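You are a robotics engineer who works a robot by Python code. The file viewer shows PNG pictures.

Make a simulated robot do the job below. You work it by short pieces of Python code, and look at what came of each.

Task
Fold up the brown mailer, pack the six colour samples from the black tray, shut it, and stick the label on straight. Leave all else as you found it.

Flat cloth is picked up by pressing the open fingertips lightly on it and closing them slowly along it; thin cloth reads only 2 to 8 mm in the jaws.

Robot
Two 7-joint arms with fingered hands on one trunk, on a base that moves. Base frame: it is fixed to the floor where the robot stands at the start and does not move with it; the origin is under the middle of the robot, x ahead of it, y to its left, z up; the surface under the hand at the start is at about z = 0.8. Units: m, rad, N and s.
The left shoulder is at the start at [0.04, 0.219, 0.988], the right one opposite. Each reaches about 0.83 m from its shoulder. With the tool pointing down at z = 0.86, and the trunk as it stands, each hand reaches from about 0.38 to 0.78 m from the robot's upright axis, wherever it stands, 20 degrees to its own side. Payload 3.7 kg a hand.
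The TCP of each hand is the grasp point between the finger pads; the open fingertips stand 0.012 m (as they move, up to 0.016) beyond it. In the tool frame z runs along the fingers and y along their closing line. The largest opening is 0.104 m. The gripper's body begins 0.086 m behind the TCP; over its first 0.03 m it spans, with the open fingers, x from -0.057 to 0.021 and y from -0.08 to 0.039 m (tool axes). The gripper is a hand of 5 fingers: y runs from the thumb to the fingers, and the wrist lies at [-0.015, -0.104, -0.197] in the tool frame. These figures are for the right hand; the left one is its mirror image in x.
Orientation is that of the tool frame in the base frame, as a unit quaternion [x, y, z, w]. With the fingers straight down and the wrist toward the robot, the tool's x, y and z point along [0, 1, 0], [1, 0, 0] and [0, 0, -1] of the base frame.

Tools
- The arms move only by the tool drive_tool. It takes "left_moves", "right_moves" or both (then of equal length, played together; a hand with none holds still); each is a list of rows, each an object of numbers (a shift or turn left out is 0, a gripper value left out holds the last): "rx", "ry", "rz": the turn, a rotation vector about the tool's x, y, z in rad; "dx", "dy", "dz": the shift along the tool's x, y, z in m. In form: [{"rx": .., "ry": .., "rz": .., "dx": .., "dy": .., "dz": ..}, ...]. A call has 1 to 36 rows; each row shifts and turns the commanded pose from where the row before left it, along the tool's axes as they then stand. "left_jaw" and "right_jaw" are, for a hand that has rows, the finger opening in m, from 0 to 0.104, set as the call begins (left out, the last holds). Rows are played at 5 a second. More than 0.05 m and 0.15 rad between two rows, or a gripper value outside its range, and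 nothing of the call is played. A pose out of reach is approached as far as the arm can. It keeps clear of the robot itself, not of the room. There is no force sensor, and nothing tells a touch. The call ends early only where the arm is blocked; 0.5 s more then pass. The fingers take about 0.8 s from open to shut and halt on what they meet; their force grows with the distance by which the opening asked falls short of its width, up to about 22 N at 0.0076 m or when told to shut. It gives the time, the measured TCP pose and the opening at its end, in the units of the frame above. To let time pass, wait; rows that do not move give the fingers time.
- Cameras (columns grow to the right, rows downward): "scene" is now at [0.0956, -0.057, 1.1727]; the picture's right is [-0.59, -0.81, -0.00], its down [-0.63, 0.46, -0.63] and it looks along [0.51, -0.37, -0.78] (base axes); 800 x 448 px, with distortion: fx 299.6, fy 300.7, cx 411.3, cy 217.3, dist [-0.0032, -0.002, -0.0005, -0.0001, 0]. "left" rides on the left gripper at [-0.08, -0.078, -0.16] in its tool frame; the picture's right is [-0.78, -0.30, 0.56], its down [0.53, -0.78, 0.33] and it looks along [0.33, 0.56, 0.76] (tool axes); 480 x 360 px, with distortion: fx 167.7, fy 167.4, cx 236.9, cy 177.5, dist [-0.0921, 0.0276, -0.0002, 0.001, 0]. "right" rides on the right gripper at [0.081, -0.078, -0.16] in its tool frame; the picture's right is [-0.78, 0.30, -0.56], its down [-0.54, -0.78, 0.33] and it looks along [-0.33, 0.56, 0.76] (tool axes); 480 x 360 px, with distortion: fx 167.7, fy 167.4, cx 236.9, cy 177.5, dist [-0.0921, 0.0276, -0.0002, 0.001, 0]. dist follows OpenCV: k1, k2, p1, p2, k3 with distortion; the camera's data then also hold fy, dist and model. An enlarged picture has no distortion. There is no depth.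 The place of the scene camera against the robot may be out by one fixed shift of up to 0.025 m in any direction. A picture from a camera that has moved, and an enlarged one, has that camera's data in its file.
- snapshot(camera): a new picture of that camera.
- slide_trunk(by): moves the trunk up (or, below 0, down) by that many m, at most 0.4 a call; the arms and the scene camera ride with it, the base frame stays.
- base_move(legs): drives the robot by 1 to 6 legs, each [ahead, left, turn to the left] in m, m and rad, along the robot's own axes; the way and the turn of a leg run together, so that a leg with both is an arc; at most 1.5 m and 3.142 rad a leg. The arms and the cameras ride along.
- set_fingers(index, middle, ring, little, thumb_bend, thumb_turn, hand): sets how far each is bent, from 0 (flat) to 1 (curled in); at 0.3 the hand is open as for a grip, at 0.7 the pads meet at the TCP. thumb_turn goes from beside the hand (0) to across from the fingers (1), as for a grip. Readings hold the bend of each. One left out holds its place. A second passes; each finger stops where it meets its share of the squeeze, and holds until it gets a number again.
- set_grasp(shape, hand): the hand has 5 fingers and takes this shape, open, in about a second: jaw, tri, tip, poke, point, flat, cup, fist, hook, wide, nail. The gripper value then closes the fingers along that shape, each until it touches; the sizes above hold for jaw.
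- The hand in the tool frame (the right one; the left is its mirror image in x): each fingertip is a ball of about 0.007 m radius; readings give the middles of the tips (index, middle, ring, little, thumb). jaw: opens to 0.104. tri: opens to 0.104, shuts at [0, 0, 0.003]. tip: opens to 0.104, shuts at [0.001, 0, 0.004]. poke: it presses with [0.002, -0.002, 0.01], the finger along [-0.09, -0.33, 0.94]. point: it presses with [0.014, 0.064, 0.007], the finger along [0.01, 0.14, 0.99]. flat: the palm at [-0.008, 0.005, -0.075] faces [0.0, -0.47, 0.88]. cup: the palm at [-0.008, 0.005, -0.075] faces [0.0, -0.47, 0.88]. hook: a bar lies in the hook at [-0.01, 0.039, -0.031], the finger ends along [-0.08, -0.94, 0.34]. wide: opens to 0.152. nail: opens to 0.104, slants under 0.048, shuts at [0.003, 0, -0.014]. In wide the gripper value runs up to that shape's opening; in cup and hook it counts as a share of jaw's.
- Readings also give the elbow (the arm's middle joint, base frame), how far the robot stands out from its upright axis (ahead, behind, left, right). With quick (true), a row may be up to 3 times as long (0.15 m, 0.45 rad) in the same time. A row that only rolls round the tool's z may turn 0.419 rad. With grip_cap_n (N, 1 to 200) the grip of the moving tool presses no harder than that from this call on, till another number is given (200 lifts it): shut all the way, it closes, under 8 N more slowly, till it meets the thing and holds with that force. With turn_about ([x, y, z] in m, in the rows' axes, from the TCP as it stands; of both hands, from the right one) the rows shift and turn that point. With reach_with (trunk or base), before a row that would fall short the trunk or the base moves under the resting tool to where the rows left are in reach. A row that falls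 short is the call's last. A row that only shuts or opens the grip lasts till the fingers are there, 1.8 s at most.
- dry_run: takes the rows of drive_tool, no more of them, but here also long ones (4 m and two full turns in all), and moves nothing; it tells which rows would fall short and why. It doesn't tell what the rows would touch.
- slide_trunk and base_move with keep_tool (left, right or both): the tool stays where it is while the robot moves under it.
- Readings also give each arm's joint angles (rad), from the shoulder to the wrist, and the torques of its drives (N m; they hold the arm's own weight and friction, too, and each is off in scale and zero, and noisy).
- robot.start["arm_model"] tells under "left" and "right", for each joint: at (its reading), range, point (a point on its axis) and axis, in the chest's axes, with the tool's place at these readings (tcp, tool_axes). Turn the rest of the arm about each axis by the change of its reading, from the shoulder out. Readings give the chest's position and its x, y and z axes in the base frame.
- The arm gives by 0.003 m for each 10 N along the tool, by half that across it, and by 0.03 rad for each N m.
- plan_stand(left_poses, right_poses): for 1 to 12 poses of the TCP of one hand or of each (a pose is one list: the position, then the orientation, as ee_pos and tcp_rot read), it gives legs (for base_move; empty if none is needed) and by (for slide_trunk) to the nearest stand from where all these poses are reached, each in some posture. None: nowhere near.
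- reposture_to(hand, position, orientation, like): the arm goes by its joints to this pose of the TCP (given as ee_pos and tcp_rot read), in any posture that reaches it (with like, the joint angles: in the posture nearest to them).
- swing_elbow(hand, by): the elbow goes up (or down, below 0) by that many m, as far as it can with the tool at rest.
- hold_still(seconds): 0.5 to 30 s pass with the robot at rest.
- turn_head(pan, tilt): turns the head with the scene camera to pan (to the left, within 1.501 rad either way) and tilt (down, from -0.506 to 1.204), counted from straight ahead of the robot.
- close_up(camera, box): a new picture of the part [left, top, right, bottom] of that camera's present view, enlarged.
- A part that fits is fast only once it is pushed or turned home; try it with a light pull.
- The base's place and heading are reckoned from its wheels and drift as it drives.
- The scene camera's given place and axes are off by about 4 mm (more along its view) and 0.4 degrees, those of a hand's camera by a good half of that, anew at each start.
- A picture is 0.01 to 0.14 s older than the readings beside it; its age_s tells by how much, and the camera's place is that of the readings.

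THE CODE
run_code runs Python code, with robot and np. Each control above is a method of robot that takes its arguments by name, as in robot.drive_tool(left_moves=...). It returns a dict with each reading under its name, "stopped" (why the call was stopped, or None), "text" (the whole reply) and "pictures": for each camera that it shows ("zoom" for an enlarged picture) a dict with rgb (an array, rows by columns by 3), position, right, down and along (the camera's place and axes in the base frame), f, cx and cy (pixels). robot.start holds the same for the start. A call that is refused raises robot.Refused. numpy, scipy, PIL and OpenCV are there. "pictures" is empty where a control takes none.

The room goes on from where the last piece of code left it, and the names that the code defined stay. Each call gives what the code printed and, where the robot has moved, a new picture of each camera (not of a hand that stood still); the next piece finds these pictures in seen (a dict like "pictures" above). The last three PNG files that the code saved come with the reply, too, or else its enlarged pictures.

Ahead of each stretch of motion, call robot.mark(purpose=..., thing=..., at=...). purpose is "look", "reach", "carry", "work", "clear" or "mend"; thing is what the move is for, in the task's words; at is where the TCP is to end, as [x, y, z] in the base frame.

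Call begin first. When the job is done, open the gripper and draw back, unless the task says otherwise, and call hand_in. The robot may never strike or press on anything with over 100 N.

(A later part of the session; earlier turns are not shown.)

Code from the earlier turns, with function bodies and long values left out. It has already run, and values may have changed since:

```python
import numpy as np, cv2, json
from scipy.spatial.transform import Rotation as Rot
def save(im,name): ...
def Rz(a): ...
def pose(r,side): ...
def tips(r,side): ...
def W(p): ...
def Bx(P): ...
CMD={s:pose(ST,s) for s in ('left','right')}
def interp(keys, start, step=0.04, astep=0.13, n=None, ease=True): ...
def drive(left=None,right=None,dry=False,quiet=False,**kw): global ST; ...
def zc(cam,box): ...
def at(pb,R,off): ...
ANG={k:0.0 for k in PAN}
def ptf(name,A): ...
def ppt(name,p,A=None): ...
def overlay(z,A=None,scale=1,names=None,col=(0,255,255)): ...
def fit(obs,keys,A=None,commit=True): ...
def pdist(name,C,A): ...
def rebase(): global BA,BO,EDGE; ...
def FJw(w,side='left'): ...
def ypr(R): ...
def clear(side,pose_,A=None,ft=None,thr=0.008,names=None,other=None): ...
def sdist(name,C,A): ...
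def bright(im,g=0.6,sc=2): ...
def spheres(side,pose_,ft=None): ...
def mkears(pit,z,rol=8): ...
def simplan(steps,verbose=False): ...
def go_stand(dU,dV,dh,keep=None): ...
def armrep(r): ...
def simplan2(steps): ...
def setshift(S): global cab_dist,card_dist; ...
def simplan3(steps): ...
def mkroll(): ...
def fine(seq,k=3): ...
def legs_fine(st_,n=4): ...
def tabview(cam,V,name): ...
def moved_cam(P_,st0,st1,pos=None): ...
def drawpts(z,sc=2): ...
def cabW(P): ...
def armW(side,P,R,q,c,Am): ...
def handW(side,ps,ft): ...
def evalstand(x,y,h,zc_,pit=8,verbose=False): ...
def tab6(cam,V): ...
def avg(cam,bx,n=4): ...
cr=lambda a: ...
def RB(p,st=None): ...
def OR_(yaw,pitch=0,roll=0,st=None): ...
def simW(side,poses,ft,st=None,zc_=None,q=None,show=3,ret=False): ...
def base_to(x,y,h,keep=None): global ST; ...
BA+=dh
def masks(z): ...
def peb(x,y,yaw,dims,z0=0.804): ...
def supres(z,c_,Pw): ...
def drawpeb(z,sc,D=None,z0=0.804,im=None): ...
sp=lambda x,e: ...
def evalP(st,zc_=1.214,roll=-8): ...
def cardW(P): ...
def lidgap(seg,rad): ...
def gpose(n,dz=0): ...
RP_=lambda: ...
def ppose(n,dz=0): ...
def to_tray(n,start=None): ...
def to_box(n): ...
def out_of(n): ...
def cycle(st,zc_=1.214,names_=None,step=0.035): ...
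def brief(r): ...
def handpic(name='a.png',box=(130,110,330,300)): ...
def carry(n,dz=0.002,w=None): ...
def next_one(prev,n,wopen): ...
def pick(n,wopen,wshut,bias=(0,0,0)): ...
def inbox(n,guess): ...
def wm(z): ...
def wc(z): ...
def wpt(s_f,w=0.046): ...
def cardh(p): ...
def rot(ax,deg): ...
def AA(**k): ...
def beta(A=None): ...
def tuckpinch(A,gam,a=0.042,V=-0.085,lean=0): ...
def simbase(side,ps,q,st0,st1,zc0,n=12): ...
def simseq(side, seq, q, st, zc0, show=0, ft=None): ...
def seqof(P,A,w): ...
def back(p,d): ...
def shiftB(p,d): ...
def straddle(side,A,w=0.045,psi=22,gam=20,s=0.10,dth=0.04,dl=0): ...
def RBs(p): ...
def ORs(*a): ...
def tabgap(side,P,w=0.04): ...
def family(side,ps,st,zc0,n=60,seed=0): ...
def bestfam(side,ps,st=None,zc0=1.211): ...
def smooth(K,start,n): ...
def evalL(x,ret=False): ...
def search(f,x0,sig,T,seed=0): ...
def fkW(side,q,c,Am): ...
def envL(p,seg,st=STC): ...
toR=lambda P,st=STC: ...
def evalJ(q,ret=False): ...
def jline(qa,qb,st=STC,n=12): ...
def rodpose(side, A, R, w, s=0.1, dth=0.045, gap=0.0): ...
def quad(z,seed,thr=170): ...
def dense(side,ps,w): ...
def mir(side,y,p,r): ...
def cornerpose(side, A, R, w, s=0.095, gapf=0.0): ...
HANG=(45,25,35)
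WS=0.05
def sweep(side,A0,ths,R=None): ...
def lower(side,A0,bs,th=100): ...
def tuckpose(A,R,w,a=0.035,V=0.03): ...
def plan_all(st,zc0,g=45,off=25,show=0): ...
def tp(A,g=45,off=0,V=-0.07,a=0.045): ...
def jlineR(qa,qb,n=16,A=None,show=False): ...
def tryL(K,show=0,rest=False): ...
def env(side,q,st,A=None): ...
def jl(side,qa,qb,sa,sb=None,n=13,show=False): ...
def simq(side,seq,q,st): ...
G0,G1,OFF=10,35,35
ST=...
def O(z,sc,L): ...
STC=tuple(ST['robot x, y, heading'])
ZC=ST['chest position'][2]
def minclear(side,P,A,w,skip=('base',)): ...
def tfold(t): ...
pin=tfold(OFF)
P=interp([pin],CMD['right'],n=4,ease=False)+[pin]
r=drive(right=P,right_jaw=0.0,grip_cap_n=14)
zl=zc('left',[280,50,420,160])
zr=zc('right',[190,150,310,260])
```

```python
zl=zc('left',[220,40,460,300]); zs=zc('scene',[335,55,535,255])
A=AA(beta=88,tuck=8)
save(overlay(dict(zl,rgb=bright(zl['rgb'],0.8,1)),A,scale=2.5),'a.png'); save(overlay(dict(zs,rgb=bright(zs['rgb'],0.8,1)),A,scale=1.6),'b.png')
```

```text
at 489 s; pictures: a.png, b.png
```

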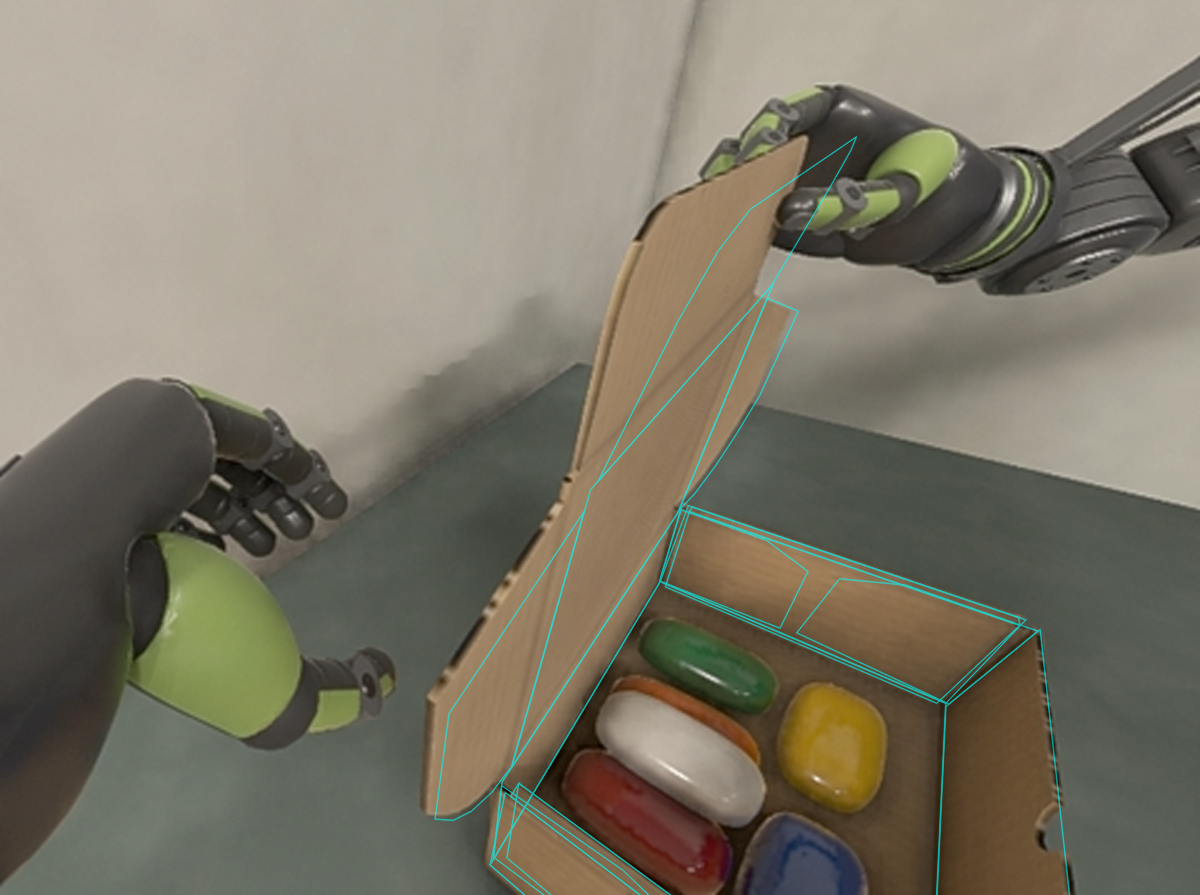

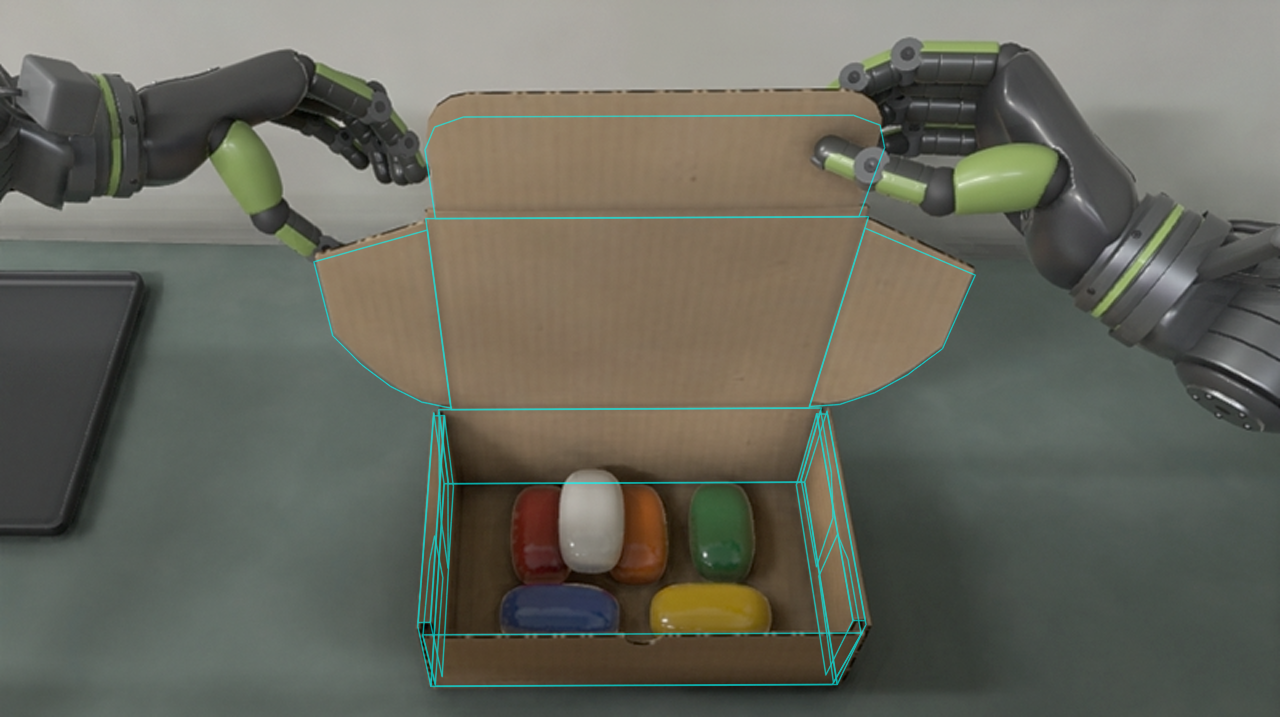

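```python
obs=O(zl,2.5,[(568,478,'lid',(0.3065,0.115)),(430,700,'DL',(0.277,0.179)),(755,292,'lid',(0.3065,-0.115)),(638,241,'tuck',(0.354,0.11))])+O(zs,1.6,[(426,209,'lid',(0.3065,0.115)),(314,256,'DL',(0.277,0.179)),(976,268,'DR',(0.277,-0.179)),(660,92,'tuck',(0.374,0.0))])
A=fit(obs,['lid','tuck']); print(beta())
Xt=np.array([-0.004,0.0,0.0035]); pm=CMD['right']; Rp,t=ptf('tuck',ANG); Lp=(Bx(pm[0]+pm[1]@Xt)-t)@Rp; print(Lp-[0.3065,0,0])
b0,t0_=beta(),ANG['tuck']; R0=pm[1]
def tf2(t,b1=95,g1=G1):
    f=(t-t0_)/(110-t0_); A=AA(tuck=t,beta=b0+(b1-b0)*f); off=np.interp(t,[t0_,35,110],[OFF-(96.4-b0)-t0_,OFF-(96.4-b0)-t0_-3,-3])
    R=tp(A,G0+(g1-G0)*f,off)[1]; return at(ppt('tuck',(Lp[0],Lp[1],Lp[2]*(1-f)),A),R,Xt),A
print(Rot.from_matrix(R0.T@tf2(t0_)[0][1]).magnitude(),tf2(t0_)[0][0]-pm[0])
ts=[2,8,15,22,29,36,46,57,68,79,90,100,107,110]; P=[tf2(t)[0] for t in ts]
print([round(Rot.from_matrix(a[1].T@b[1]).magnitude(),3) for a,b in zip([pm]+P,P)])
print(clear('right',P[-1],tf2(110)[1],FJw(0.002,'right'),thr=0.02)); print(simseq('right',[(tf2(t)[0],tf2(t)[1],0.002) for t in ts],np.array(ST['right_joint angles']),STC,ZC)[1])
```

```text
{'lid': 2.2, 'tuck': 1.7} res mm [ 1.   0.4  5.2 14.5  0.7  0.5  1.5  1.8]
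90.26267692148588
[ 0.0352 -0.0857  0.0025]
0.000979978514571712 [ 0. -0.  0.]
[0.003, 0.094, 0.11, 0.11, 0.11, 0.105, 0.111, 0.122, 0.122, 0.122, 0.122, 0.111, 0.078, 0.033]
{'lid': ('tip3', 8), 'tuck': ('tip2', -1), 'DR': ('tip3', 11)}
err 0.0002 marg 0.74 card 0.524 cab 0.174 lid 0.088 table 0.050 sw 0.47 dq 0.12
at 489 s; pictures: none, as the robot has not moved
```

```python
robot.mark(purpose='work',thing='tuck flap of the brown mailer',at=P[-1][0].tolist())
r=drive(right=P); print(r['right_fingertips'])
A=tf2(110)[1]
zl=zc('left',[220,40,460,300]); zs=zc('scene',[335,55,535,255])
save(overlay(dict(zl,rgb=bright(zl['rgb'],0.8,1)),A,scale=2.5),'a.png'); save(overlay(dict(zs,rgb=bright(zs['rgb'],0.8,1)),A,scale=1.6),'b.png')
```

```text
t 492.0
right tcp [ 0.0534 -0.0872  0.2223] meas-cmd mm [-3.1 -1.   3.7] rot [ 0.004 -0.012 -0.005] w 0.0074 elbow [-0.284 -0.348  0.206] q [ 0.64  0.59 -0.97  1.12  0.38  1.27  0.46]
   tips [[0.0465, -0.0809, 0.2369], [0.0622, -0.0897, 0.2367], [0.0741, -0.1029, 0.2362], [0.0776, -0.122, 0.2395], [0.0538, -0.0881, 0.2235]]
[[0.0066, 0.0157, 0.0032], [-0.011, 0.0121, 0.0048], [-0.028, 0.0091, 0.0007], [-0.0425, 0.0116, -0.0125], [-0.0011, 0.0011, -0.0003]]
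at 492 s; pictures: scene, right, a.png, b.png
```

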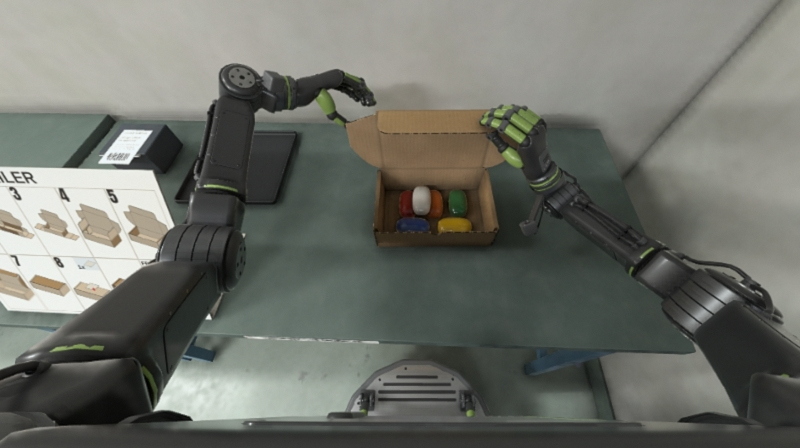

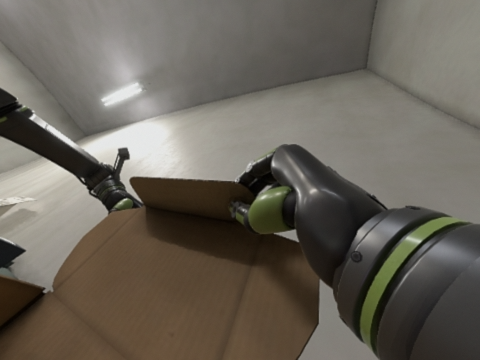

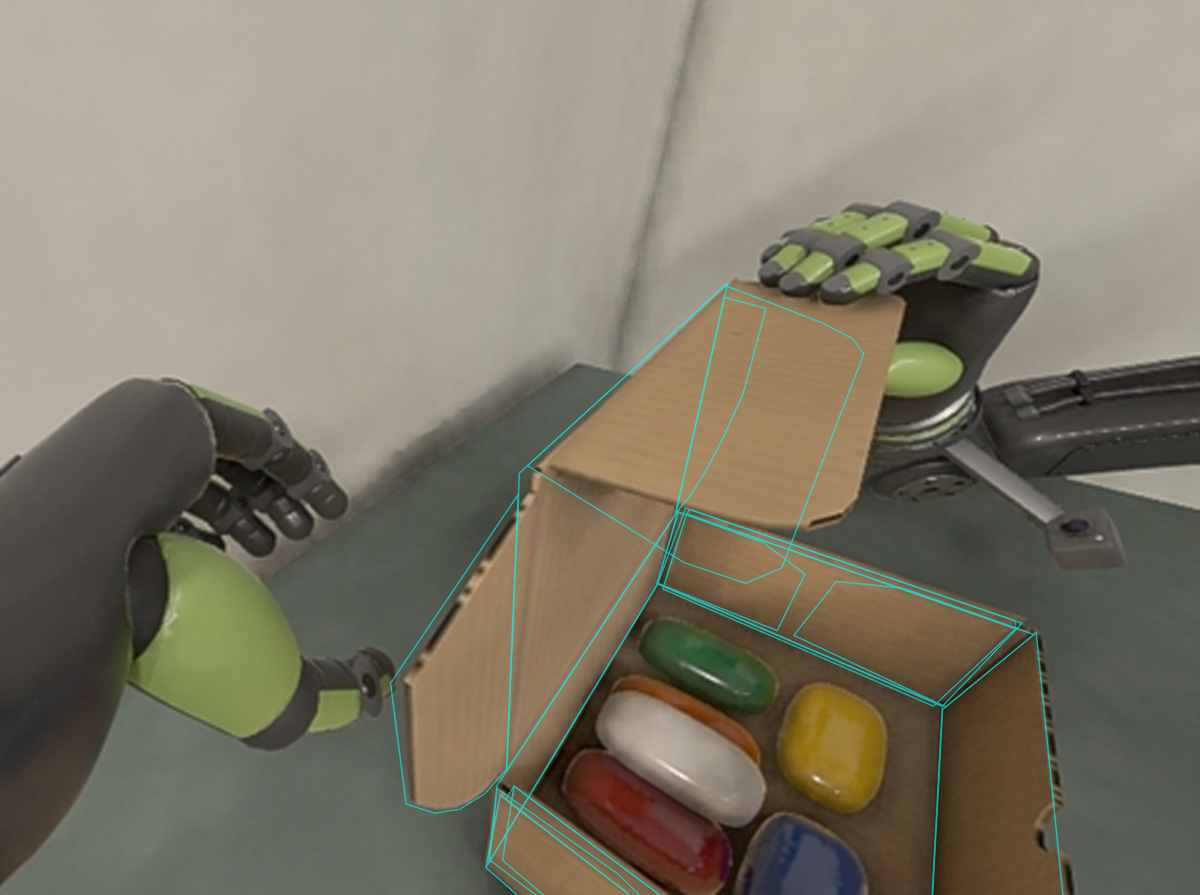

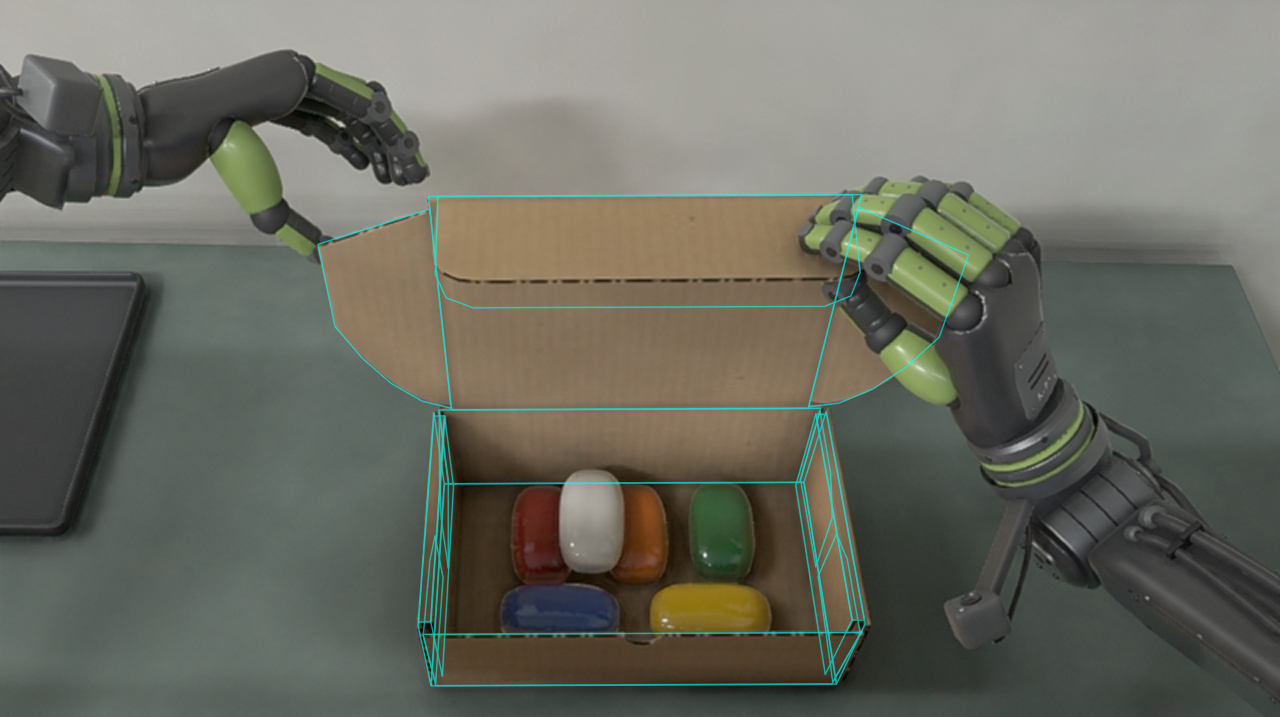

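```python
obs=O(zl,2.5,[(531,473,'lid',(0.3065,0.115)),(409,681,'DL',(0.277,0.179)),(413,803,'DL',(0.22,0.179)),(809,527,'tuck',(0.354,0.11))])+O(zs,1.6,[(429,198,'lid',(0.3065,0.115)),(318,245,'DL',(0.277,0.179)),(650,281,'tuck',(0.374,0.0))])
A=fit(obs,['lid','tuck','DL']); print(beta())
A0=dict(ANG); Ls=sweep('left',A0,[5,15,26,37,48,59,69,76]); PLs=[x[0] for x in Ls]
print([Bx(p[0]).round(3).tolist() for p in PLs]); print(clear('left',PLs[-1],Ls[-1][1],FJw(0.05,'left'),thr=0.03))
# right: turn on about the crease
def about(ps,Pb,deg,axis=(0,-1,0)):
    Rr=Rz(BA)@rot(axis,deg)@Rz(-BA); X=W(Pb); return (X+Rr@(ps[0]-X),Rr@ps[1])
cre=ppt('lid',(0.3065,0)); PRs=[about(CMD['right'],cre,d) for d in (2,5,8,11,14)]
print(clear('right',PRs[-1],AA(tuck=102),ST['right_fingertips'],thr=0.02)); print(simseq('right',seqof(PRs,ANG,0.002),np.array(ST['right_joint angles']),STC,ZC)[1])
print(simseq('left',Ls,np.array(ST['left_joint angles']),STC,ZC)[1])
```

```text
{'lid': 1.0, 'tuck': 83.1, 'DL': -3.9} res mm [5.9 2.8 1.9 8.5 4.8 1.8 1.8]
91.40807194926792
[[0.12, 0.149, 0.183], [0.109, 0.149, 0.184], [0.1, 0.147, 0.184], [0.091, 0.144, 0.184], [0.084, 0.139, 0.184], [0.077, 0.133, 0.184], [0.073, 0.126, 0.184], [0.07, 0.121, 0.185]]
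{'lid': ('tip0', -1), 'tuck': ('f0', 6), 'DL': ('tip4', 1)}
{'lid': ('tip2', 1), 'tuck': ('tip0', -6), 'FR': ('cam', 20), 'DR': ('tip3', 7), 'OR': ('cam', 17), 'TR': ('cam', 20), 'table': ('cam', 25)}
err 0.0000 marg 0.39 card 0.525 cab 0.172 lid 0.071 table 0.029 sw 0.55 dq 0.09
err 0.0002 marg 0.69 card 0.043 cab 0.478 lid 0.136 table 0.113 sw 0.48 dq 0.14
at 492 s; pictures: none, as the robot has not moved
```

```python
obs=O(zl,2.5,[(531,473,'lid',(0.3065,0.115)),(409,681,'DL',(0.277,0.179)),(413,803,'DL',(0.22,0.179)),(809,527,'tuck',(0.368,0.104))])+O(zs,1.6,[(429,198,'lid',(0.3065,0.115)),(318,245,'DL',(0.277,0.179)),(650,281,'tuck',(0.374,0.0))])
A=fit(obs,['lid','tuck','DL']); print(beta())
A0=dict(ANG); Ls=sweep('left',A0,[5,15,26,37,48,59,69,76]); PLs=[x[0] for x in Ls]
print([Bx(p[0]).round(3).tolist() for p in PLs]); print(clear('left',PLs[-1],Ls[-1][1],FJw(0.05,'left'),thr=0.03),clear('left',PLs[-2],Ls[-2][1],FJw(0.05,'left'),thr=0.03))
```

```text
{'lid': -1.2, 'tuck': 89.2, 'DL': -0.2} res mm [0.9 3.1 1.4 0.8 1.3 1.4 1.3]
93.66431436096714
[[0.124, 0.149, 0.183], [0.113, 0.149, 0.184], [0.103, 0.147, 0.184], [0.095, 0.144, 0.185], [0.088, 0.139, 0.185], [0.081, 0.133, 0.186], [0.077, 0.126, 0.186], [0.074, 0.121, 0.186]]
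{'lid': ('tip0', -2), 'tuck': ('f0', 4), 'DL': ('f0', 0)} {'lid': ('tip0', 1), 'tuck': ('f0', 9), 'DL': ('tip4', 1)}
at 492 s; pictures: none, as the robot has not moved
```

```python
def fl_pose(side,A,gap=0.002,R=None,s=0.095):
    R=mir(side,*HANG) if R is None else R; nm='DR' if side=='right' else 'DL'
    ps=rodpose(side,A,R,WS,s=s,dth=0.046)[0]; D=dense(side,ps,WS); sd,L=sdist('lid',D['f'][0],A); g=np.where((sd<0)&(np.abs(L[:,1])<0.115),-1,pdist('lid',D['f'][0],A)-D['f'][1]).min()
    if g>=gap: return ps,0.046
    return cornerpose(side,A,R,WS,s=s,gapf=gap)
PLs=[]
for t in (2,13,25,37,49,60,70,76):
    ps,d=fl_pose('left',AA(DL=t)); PLs.append(ps); print(t,round(d,3),Bx(ps[0]).round(3))
robot.mark(purpose='work',thing='left dust flap of the brown mailer',at=PLs[-1][0].tolist())
r=drive(left=PLs)
A=AA(DL=76); zs=zc('scene',[335,75,535,255]); zl=zc('left',[170,90,410,330]); zr=zc('right',[20,130,260,360])
save(overlay(dict(zs,rgb=bright(zs['rgb'],0.8,1)),A,scale=1.6),'a.png'); save(overlay(dict(zl,rgb=bright(zl['rgb'],0.8,1)),A,scale=2),'b.png'); save(overlay(dict(zr,rgb=bright(zr['rgb'],0.6,1)),A,scale=2),'c.png')
```

```text
2 0.046 [0.128 0.148 0.183]
13 0.046 [0.115 0.148 0.183]
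25 0.046 [0.104 0.147 0.184]
37 0.046 [0.095 0.143 0.185]
49 0.046 [0.087 0.138 0.185]
60 0.046 [0.08  0.132 0.186]
70 0.043 [0.078 0.125 0.186]
76 0.041 [0.078 0.12  0.186]
t 493.9
left tcp [0.0768 0.1236 0.186 ] meas-cmd mm [-1.2  3.7  0.2] rot [ 0.001 -0.003 -0.001] w 0.0497 elbow [-0.255  0.342  0.175] q [ 0.61  0.29 -0.15  1.46  1.28 -1.25 -0.22]
   tips [[0.0986, 0.1021, 0.1978], [0.1096, 0.1114, 0.1886], [0.1197, 0.1247, 0.1827], [0.1305, 0.14, 0.1825], [0.0498, 0.1369, 0.1723]]
at 494 s; pictures: scene, left, a.png, b.png, c.png
```

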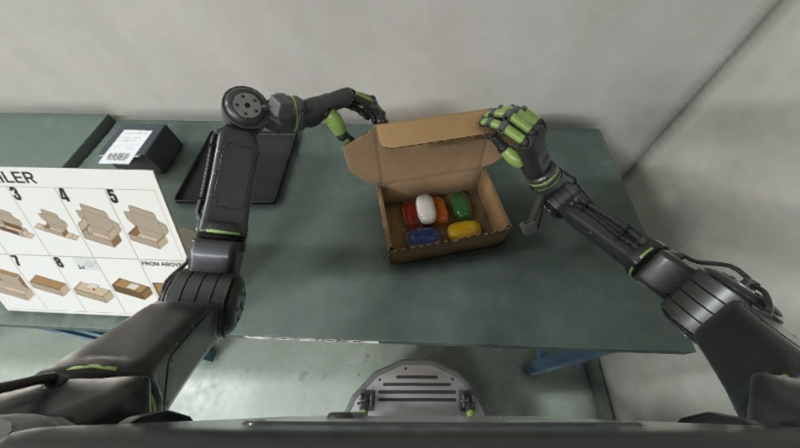

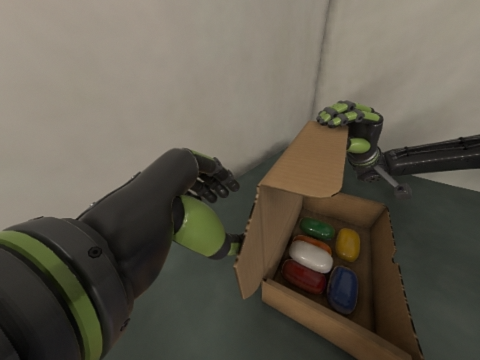

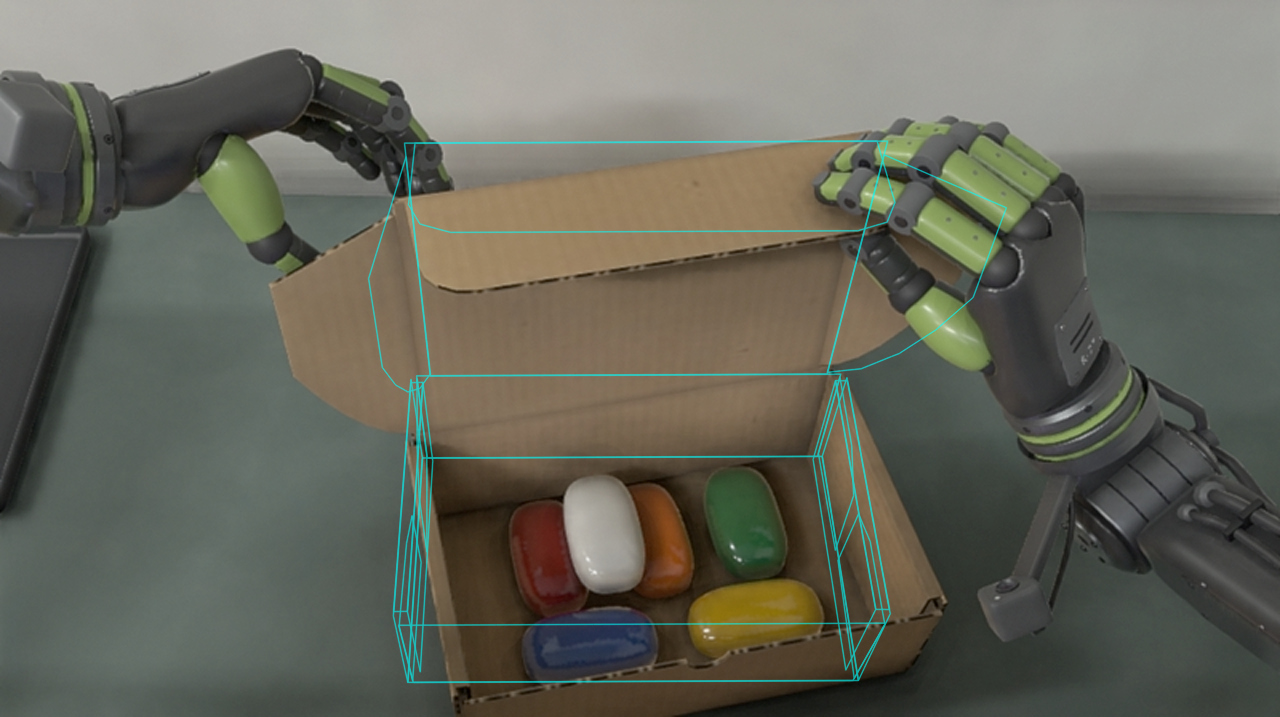

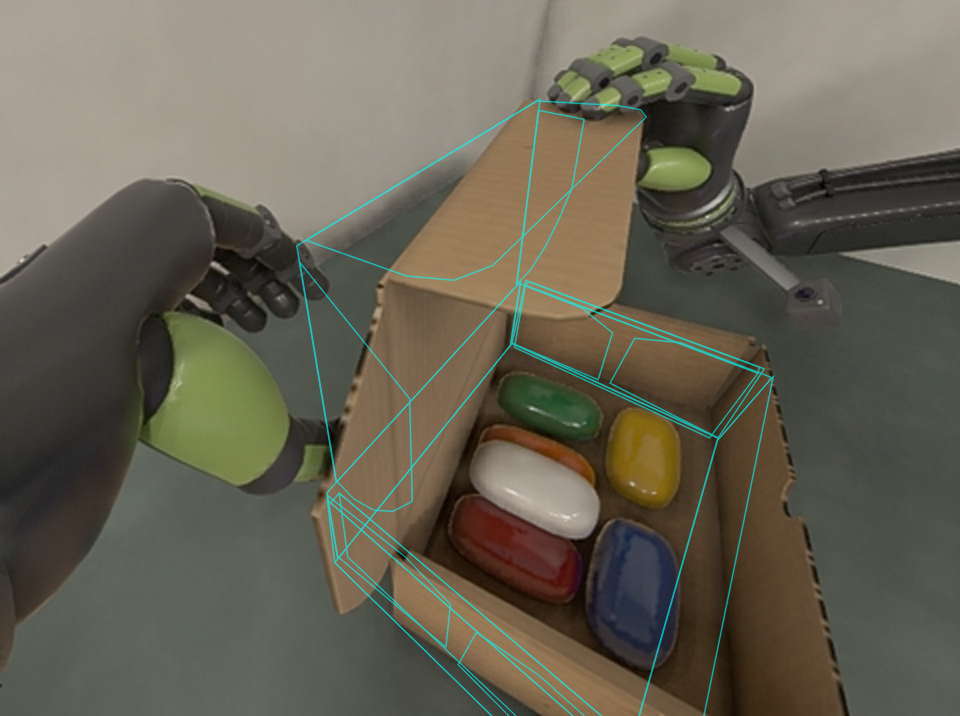

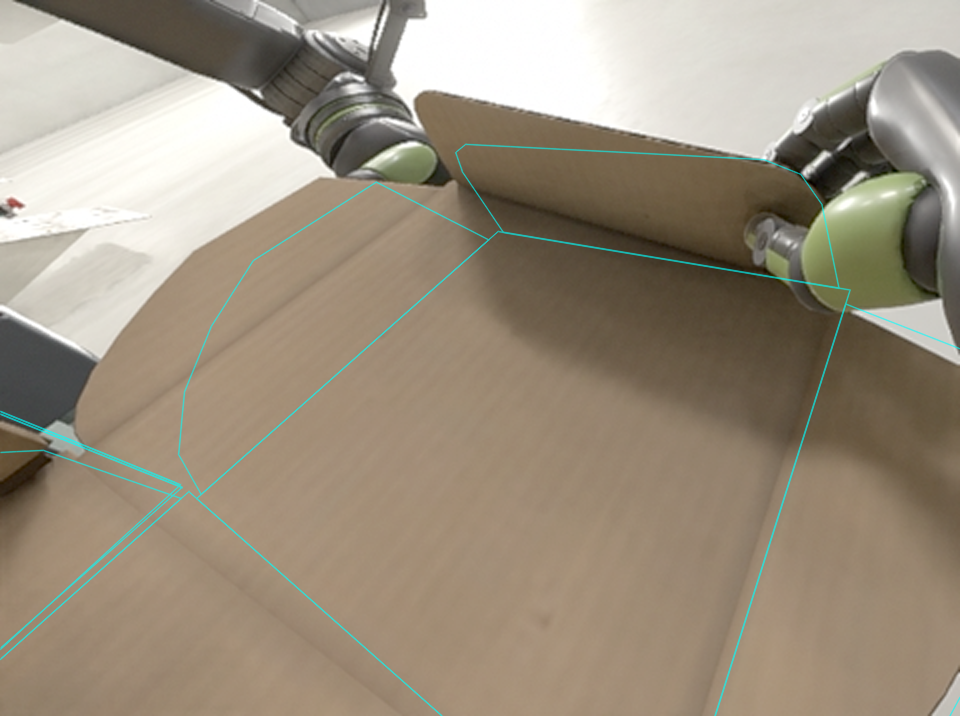

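```python
zs=zc('scene',[335,85,535,275])
A=AA(DL=22,yaw=10,x=-0.014,y=-0.01)
save(overlay(dict(zs,rgb=bright(zs['rgb'],0.8,1)),A,scale=2),'a.png'); save(overlay(dict(zl,rgb=bright(zl['rgb'],0.8,1)),A,scale=2.5),'b.png')
```

```text
at 494 s; pictures: a.png, b.png
```

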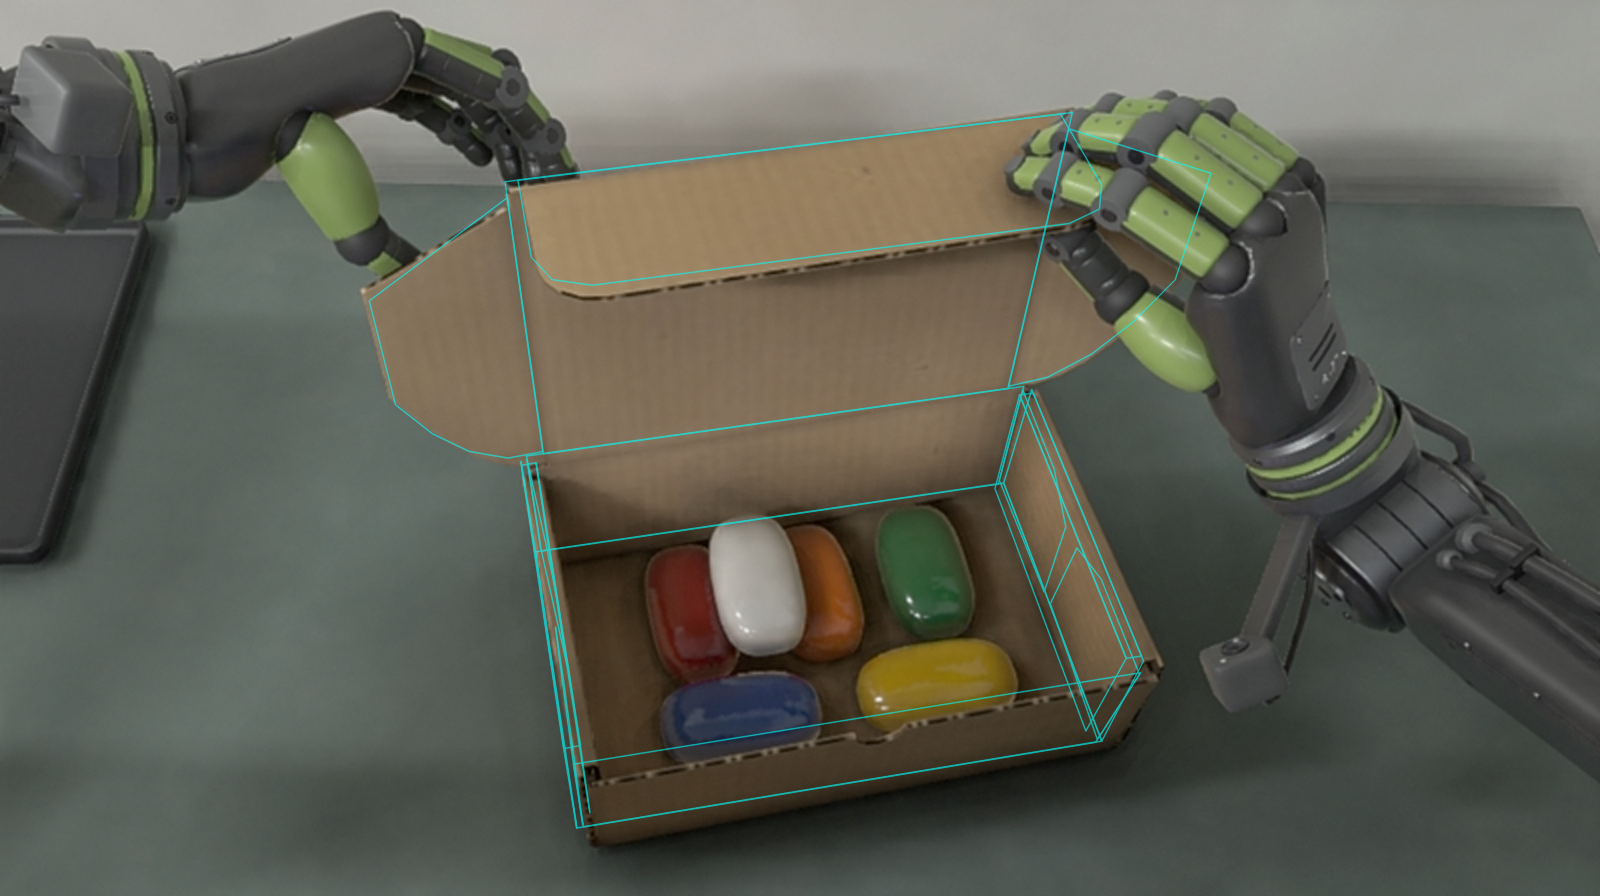

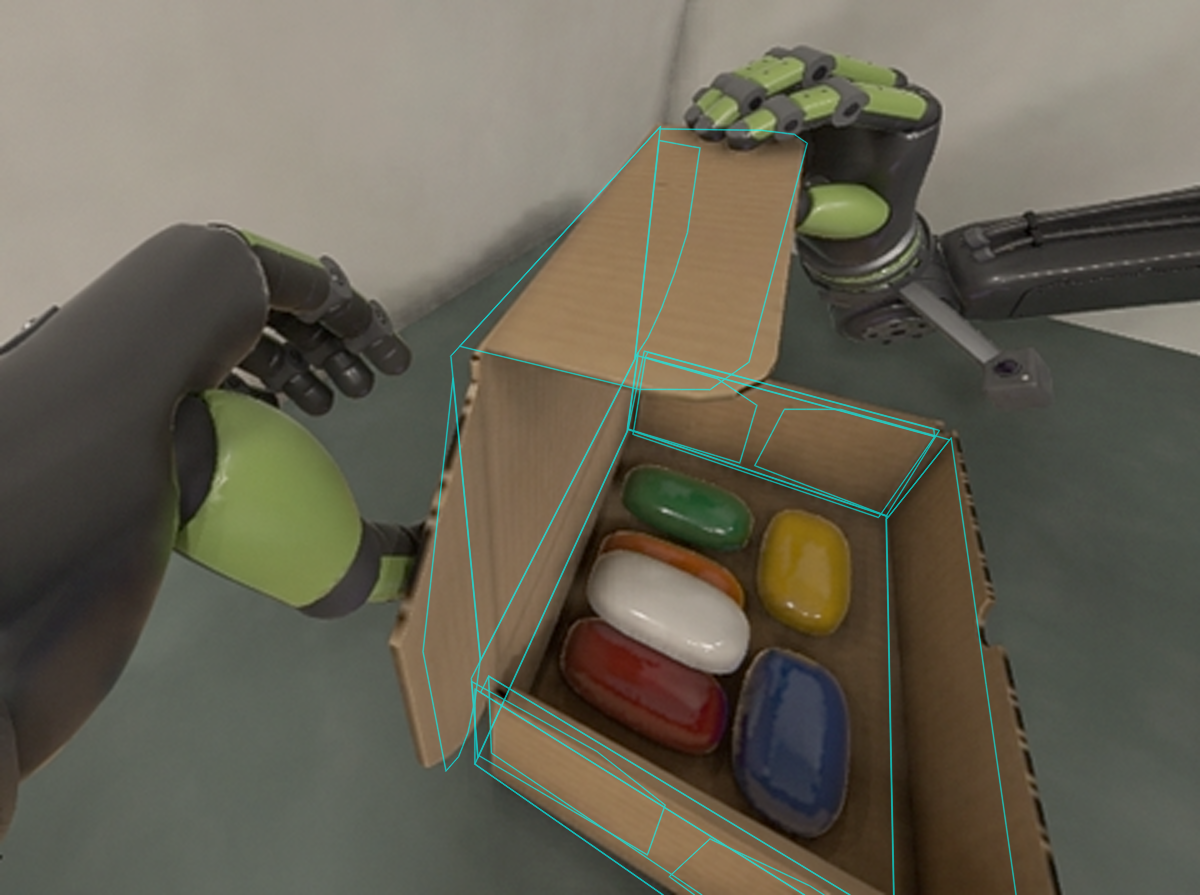

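```python
obs=O(zs,2,[(506,188,'lid',(0.3065,0.115)),(362,292,'DL',(0.277,0.179)),(391,400,'DL',(0.22,0.179)),(591,847,'base',(-0.079,0.128)),(1118,746,'base',(-0.079,-0.128)),(878,732,'F',(-0.1525,0.0)),(1158,678,'F',(-0.1525,-0.123)),(562,290,'tuck',(0.368,0.104)),(1028,390,'B',(0.1525,-0.119))])
obs+=O(zl,2.5,[(474,357,'lid',(0.3065,0.115)),(393,645,'DL',(0.277,0.179)),(425,766,'DL',(0.22,0.179)),(997,623,'F',(-0.1525,0.0)),(955,436,'F',(-0.1525,-0.123))])
A=fit(obs,['x','y','yaw','lid','tuck','DL'],A=A); rebase(); print(beta())
save(overlay(dict(zs,rgb=bright(zs['rgb'],0.8,1)),scale=2),'a.png'); save(overlay(dict(zl,rgb=bright(zl['rgb'],0.8,1)),scale=2.5),'b.png')
for side in ('left','right'): print(side,Bx(tips(ST,side)).round(4).tolist(),clear(side,pose(ST,side),thr=0.012))
Rp,t=ptf('DL',ANG); print('thumb on flap',(Bx(tips(ST,'left')[4])-t)@Rp-[0.1525,0.115,0]); Rp,t=ptf('tuck',ANG); print((Bx(tips(ST,'right'))-t)@Rp-[0.3065,0,0])
```

```text
{'x': -0.0202, 'y': -0.0152, 'yaw': 11.4, 'lid': -2.9, 'tuck': 91.5, 'DL': 8.9} res mm [2.  0.7 0.8 1.4 1.  1.5 0.5 0.2 3.2 0.9 0.  0.6 0.6 2.5]
frame [ 0.4355 -0.2962  0.8   ] 7.1089146972110075 edge -0.12832095994599185
95.35792626803136
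left [[0.1396, 0.0915, 0.1978], [0.1523, 0.0985, 0.1886], [0.1649, 0.1095, 0.1827], [0.1784, 0.1224, 0.1825], [0.0988, 0.1353, 0.1723]] {'DL': ('th', 1)}
right [[0.0519, -0.078, 0.2354], [0.0657, -0.0902, 0.2348], [0.0743, -0.1043, 0.2347], [0.074, -0.1242, 0.2388], [0.0574, -0.0859, 0.2217]] {'F': ('cam', 3), 'tuck': ('tip0', -4), 'FR': ('cam', 4), 'OR': ('cam', 5), 'TR': ('cam', 6), 'IR': ('cam', 10)}
thumb on flap [ 0.098   0.0189 -0.0105]
[[ 0.0449 -0.078  -0.0037]
 [ 0.0311 -0.0902 -0.004 ]
 [ 0.0226 -0.1043 -0.0045]
 [ 0.0231 -0.1242 -0.0085]
 [ 0.0386 -0.0859  0.0097]]
at 494 s; pictures: a.png, b.png
```

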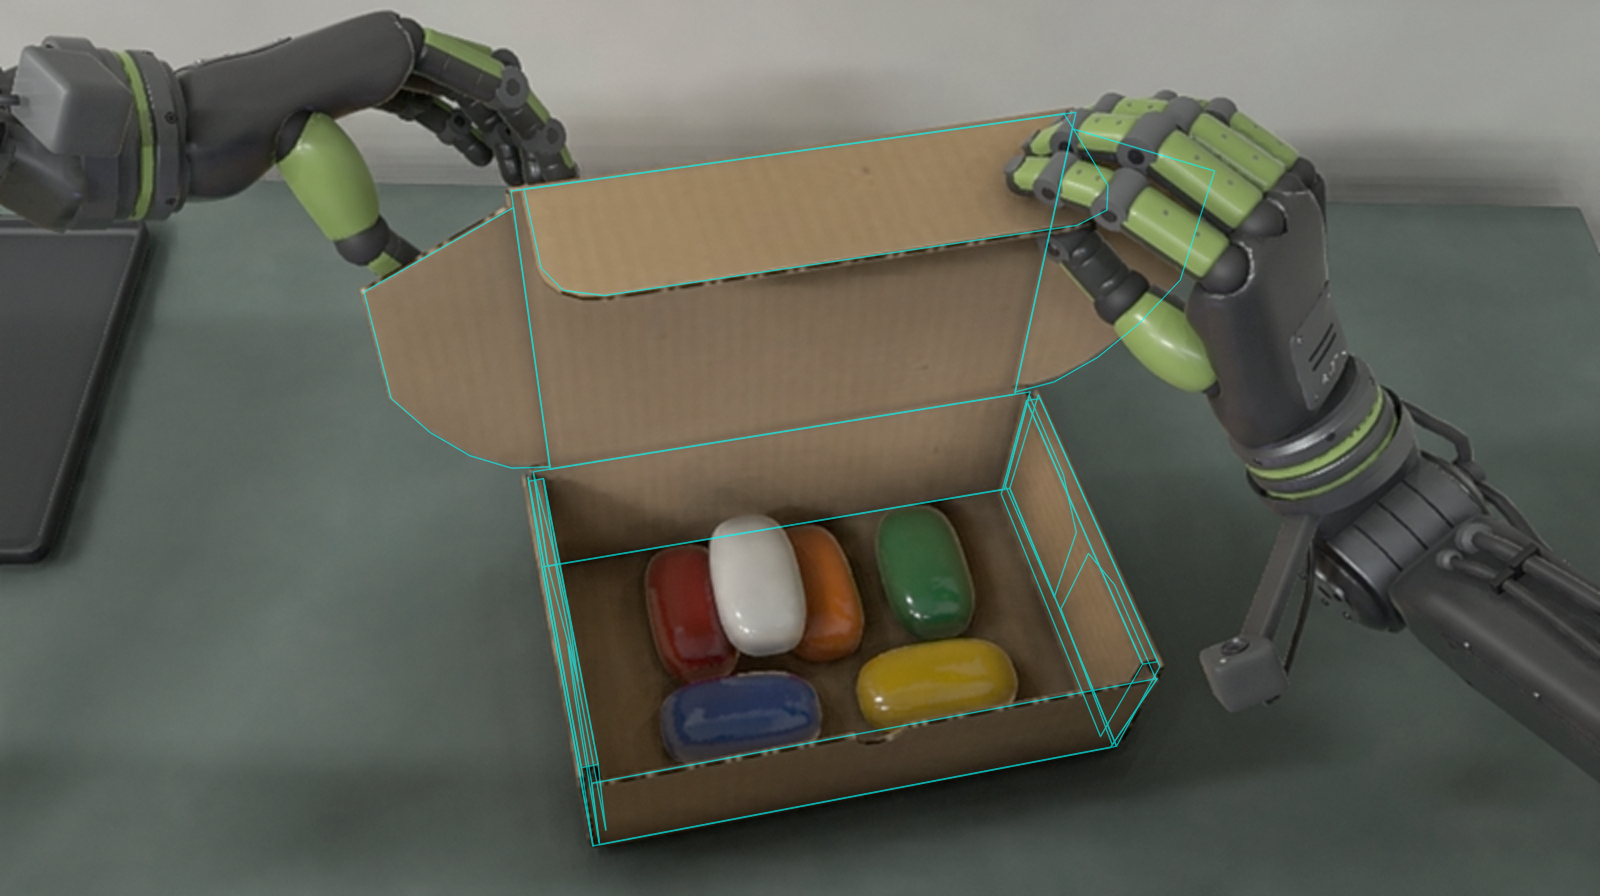

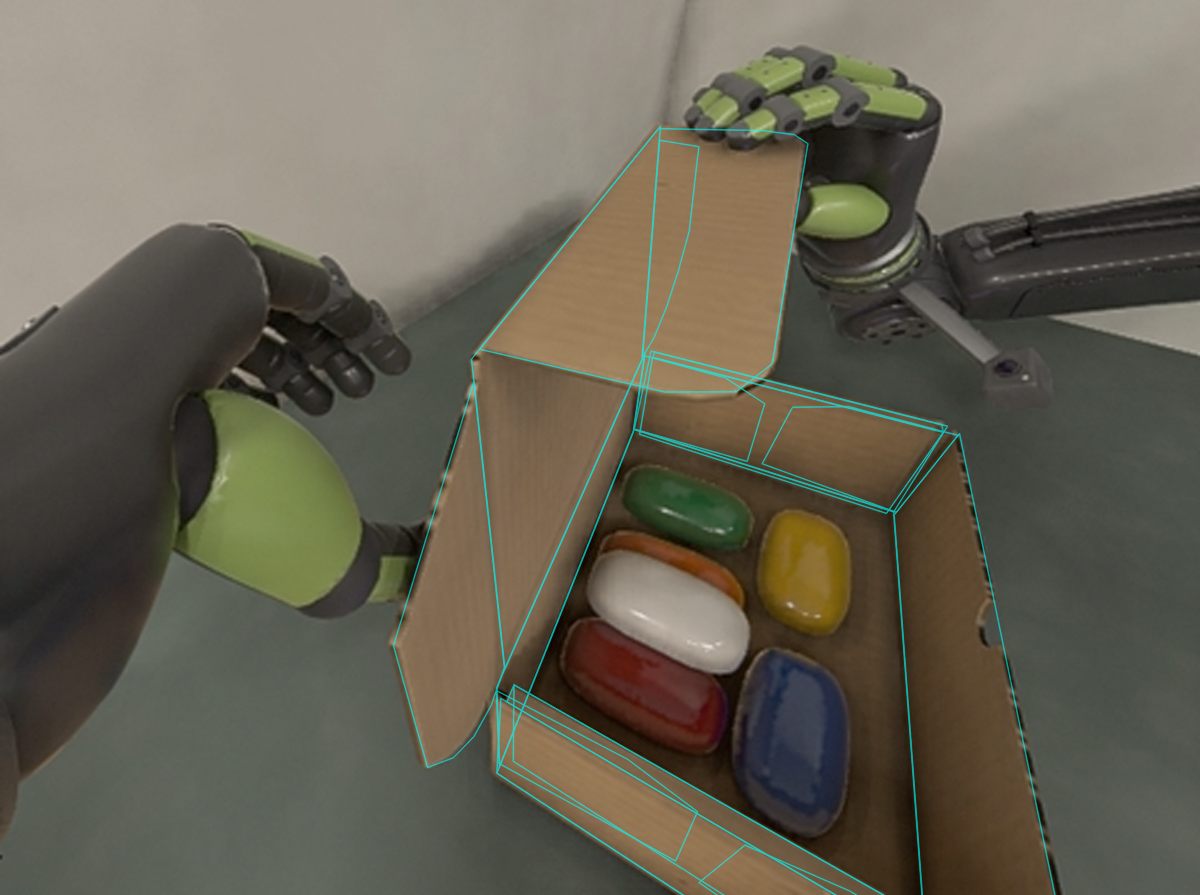

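```python
WR=0.085; RANG=(21,45,0)
def thumbpts(side,w):
    C,r_,nm=spheres(side,(np.zeros(3),np.eye(3)),FJw(w,side)); C=W(C); i0=nm.index('th'); return C[i0:i0+7],r_[i0:i0+7]
def edgepose(side,A,R,w,sc=0.106,back_=0.026,lead=0.002):
    sg=-1 if side=='right' else 1; nm='DR' if side=='right' else 'DL'; T,rT=thumbpts(side,w)
    dist=np.r_[0,np.cumsum(np.linalg.norm(np.diff(T[::-1],axis=0),axis=1))]; X=np.array([np.interp(back_,dist,T[::-1][:,i]) for i in range(3)]); rr=np.interp(back_,dist,rT[::-1])
    u=Rz(-BA)@R@(T[-1]-X); Rp,t=ptf(nm,A); n=np.cross(Rp[:,0],u); n/=np.linalg.norm(n); n*=np.sign(n[1]*sg)
    E=ppt(nm,(0.1525+sc,sg*0.179,-0.0006),A); ps=at(E+n*(rr+0.0006),R,X)
    for it in range(30):
        D=dense(side,ps,w); sd,L=sdist(nm,D['th'][0],A); g=(pdist(nm,D['th'][0],A)-D['th'][1]).min()
        if g>-0.0008: break
        ps=shiftB(ps,-Rp[:,2]*0.0007)
    return shiftB(ps,(0,-sg*lead,0)),np.degrees(np.arctan2(-u[1]*sg,u[0]))
A0=AA(tuck=50,DL=4,DR=10.6)
for th in (4,20,40,60,72,80):
    A=dict(A0,DL=th); ps,az=edgepose('left',A,mir('left',*RANG),WR,lead=0); Rp,t=ptf('DL',A); tp_=(Bx(ps[0]+ps[1]@np.array(FJw(WR,'left')[4]))-t)@Rp-[0.1525,0.115,0]
    D=dense('left',ps,WR); print(th,round(az),Bx(ps[0]).round(3),'tip on flap',tp_.round(3),{n:round((pdist(n,D['f'][0],A)-D['f'][1]).min()*1000) for n in ('lid','tuck','DL')},clear('left',ps,A,FJw(WR,'left'),thr=0.02))
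print(ypr(CMD['right'][1]),ypr(CMD['left'][1]))
```

```text
4 17 [0.139 0.171 0.199] tip on flap [ 0.088  0.067 -0.022] {'lid': 58, 'tuck': 62, 'DL': 54} {'DL': ('th', 0)}
20 17 [0.122 0.168 0.201] tip on flap [ 0.088  0.061 -0.022] {'lid': 48, 'tuck': 52, 'DL': 49} {'DL': ('th', 0)}
40 17 [0.102 0.157 0.202] tip on flap [ 0.088  0.054 -0.02 ] {'lid': 31, 'tuck': 35, 'DL': 36} {'DL': ('th', 0)}
60 17 [0.088 0.14  0.204] tip on flap [ 0.088  0.048 -0.015] {'lid': 14, 'tuck': 16, 'DL': 20} {'lid': ('f0', 15), 'tuck': ('f0', 16), 'DL': ('th', 0)}
72 17 [0.083 0.128 0.204] tip on flap [ 0.088  0.046 -0.012] {'lid': 10, 'tuck': 5, 'DL': 17} {'lid': ('f0', 10), 'tuck': ('f0', 5), 'DL': ('th', 0)}
80 17 [0.08  0.119 0.204] tip on flap [ 0.088  0.044 -0.009] {'lid': 9, 'tuck': -2, 'DL': 18} {'lid': ('f0', 9), 'tuck': ('f0', -1), 'DL': ('th', 0)}
[43.  97.  -9.8] [-56.4  25.  -35. ]
at 494 s; pictures: none, as the robot has not moved
```

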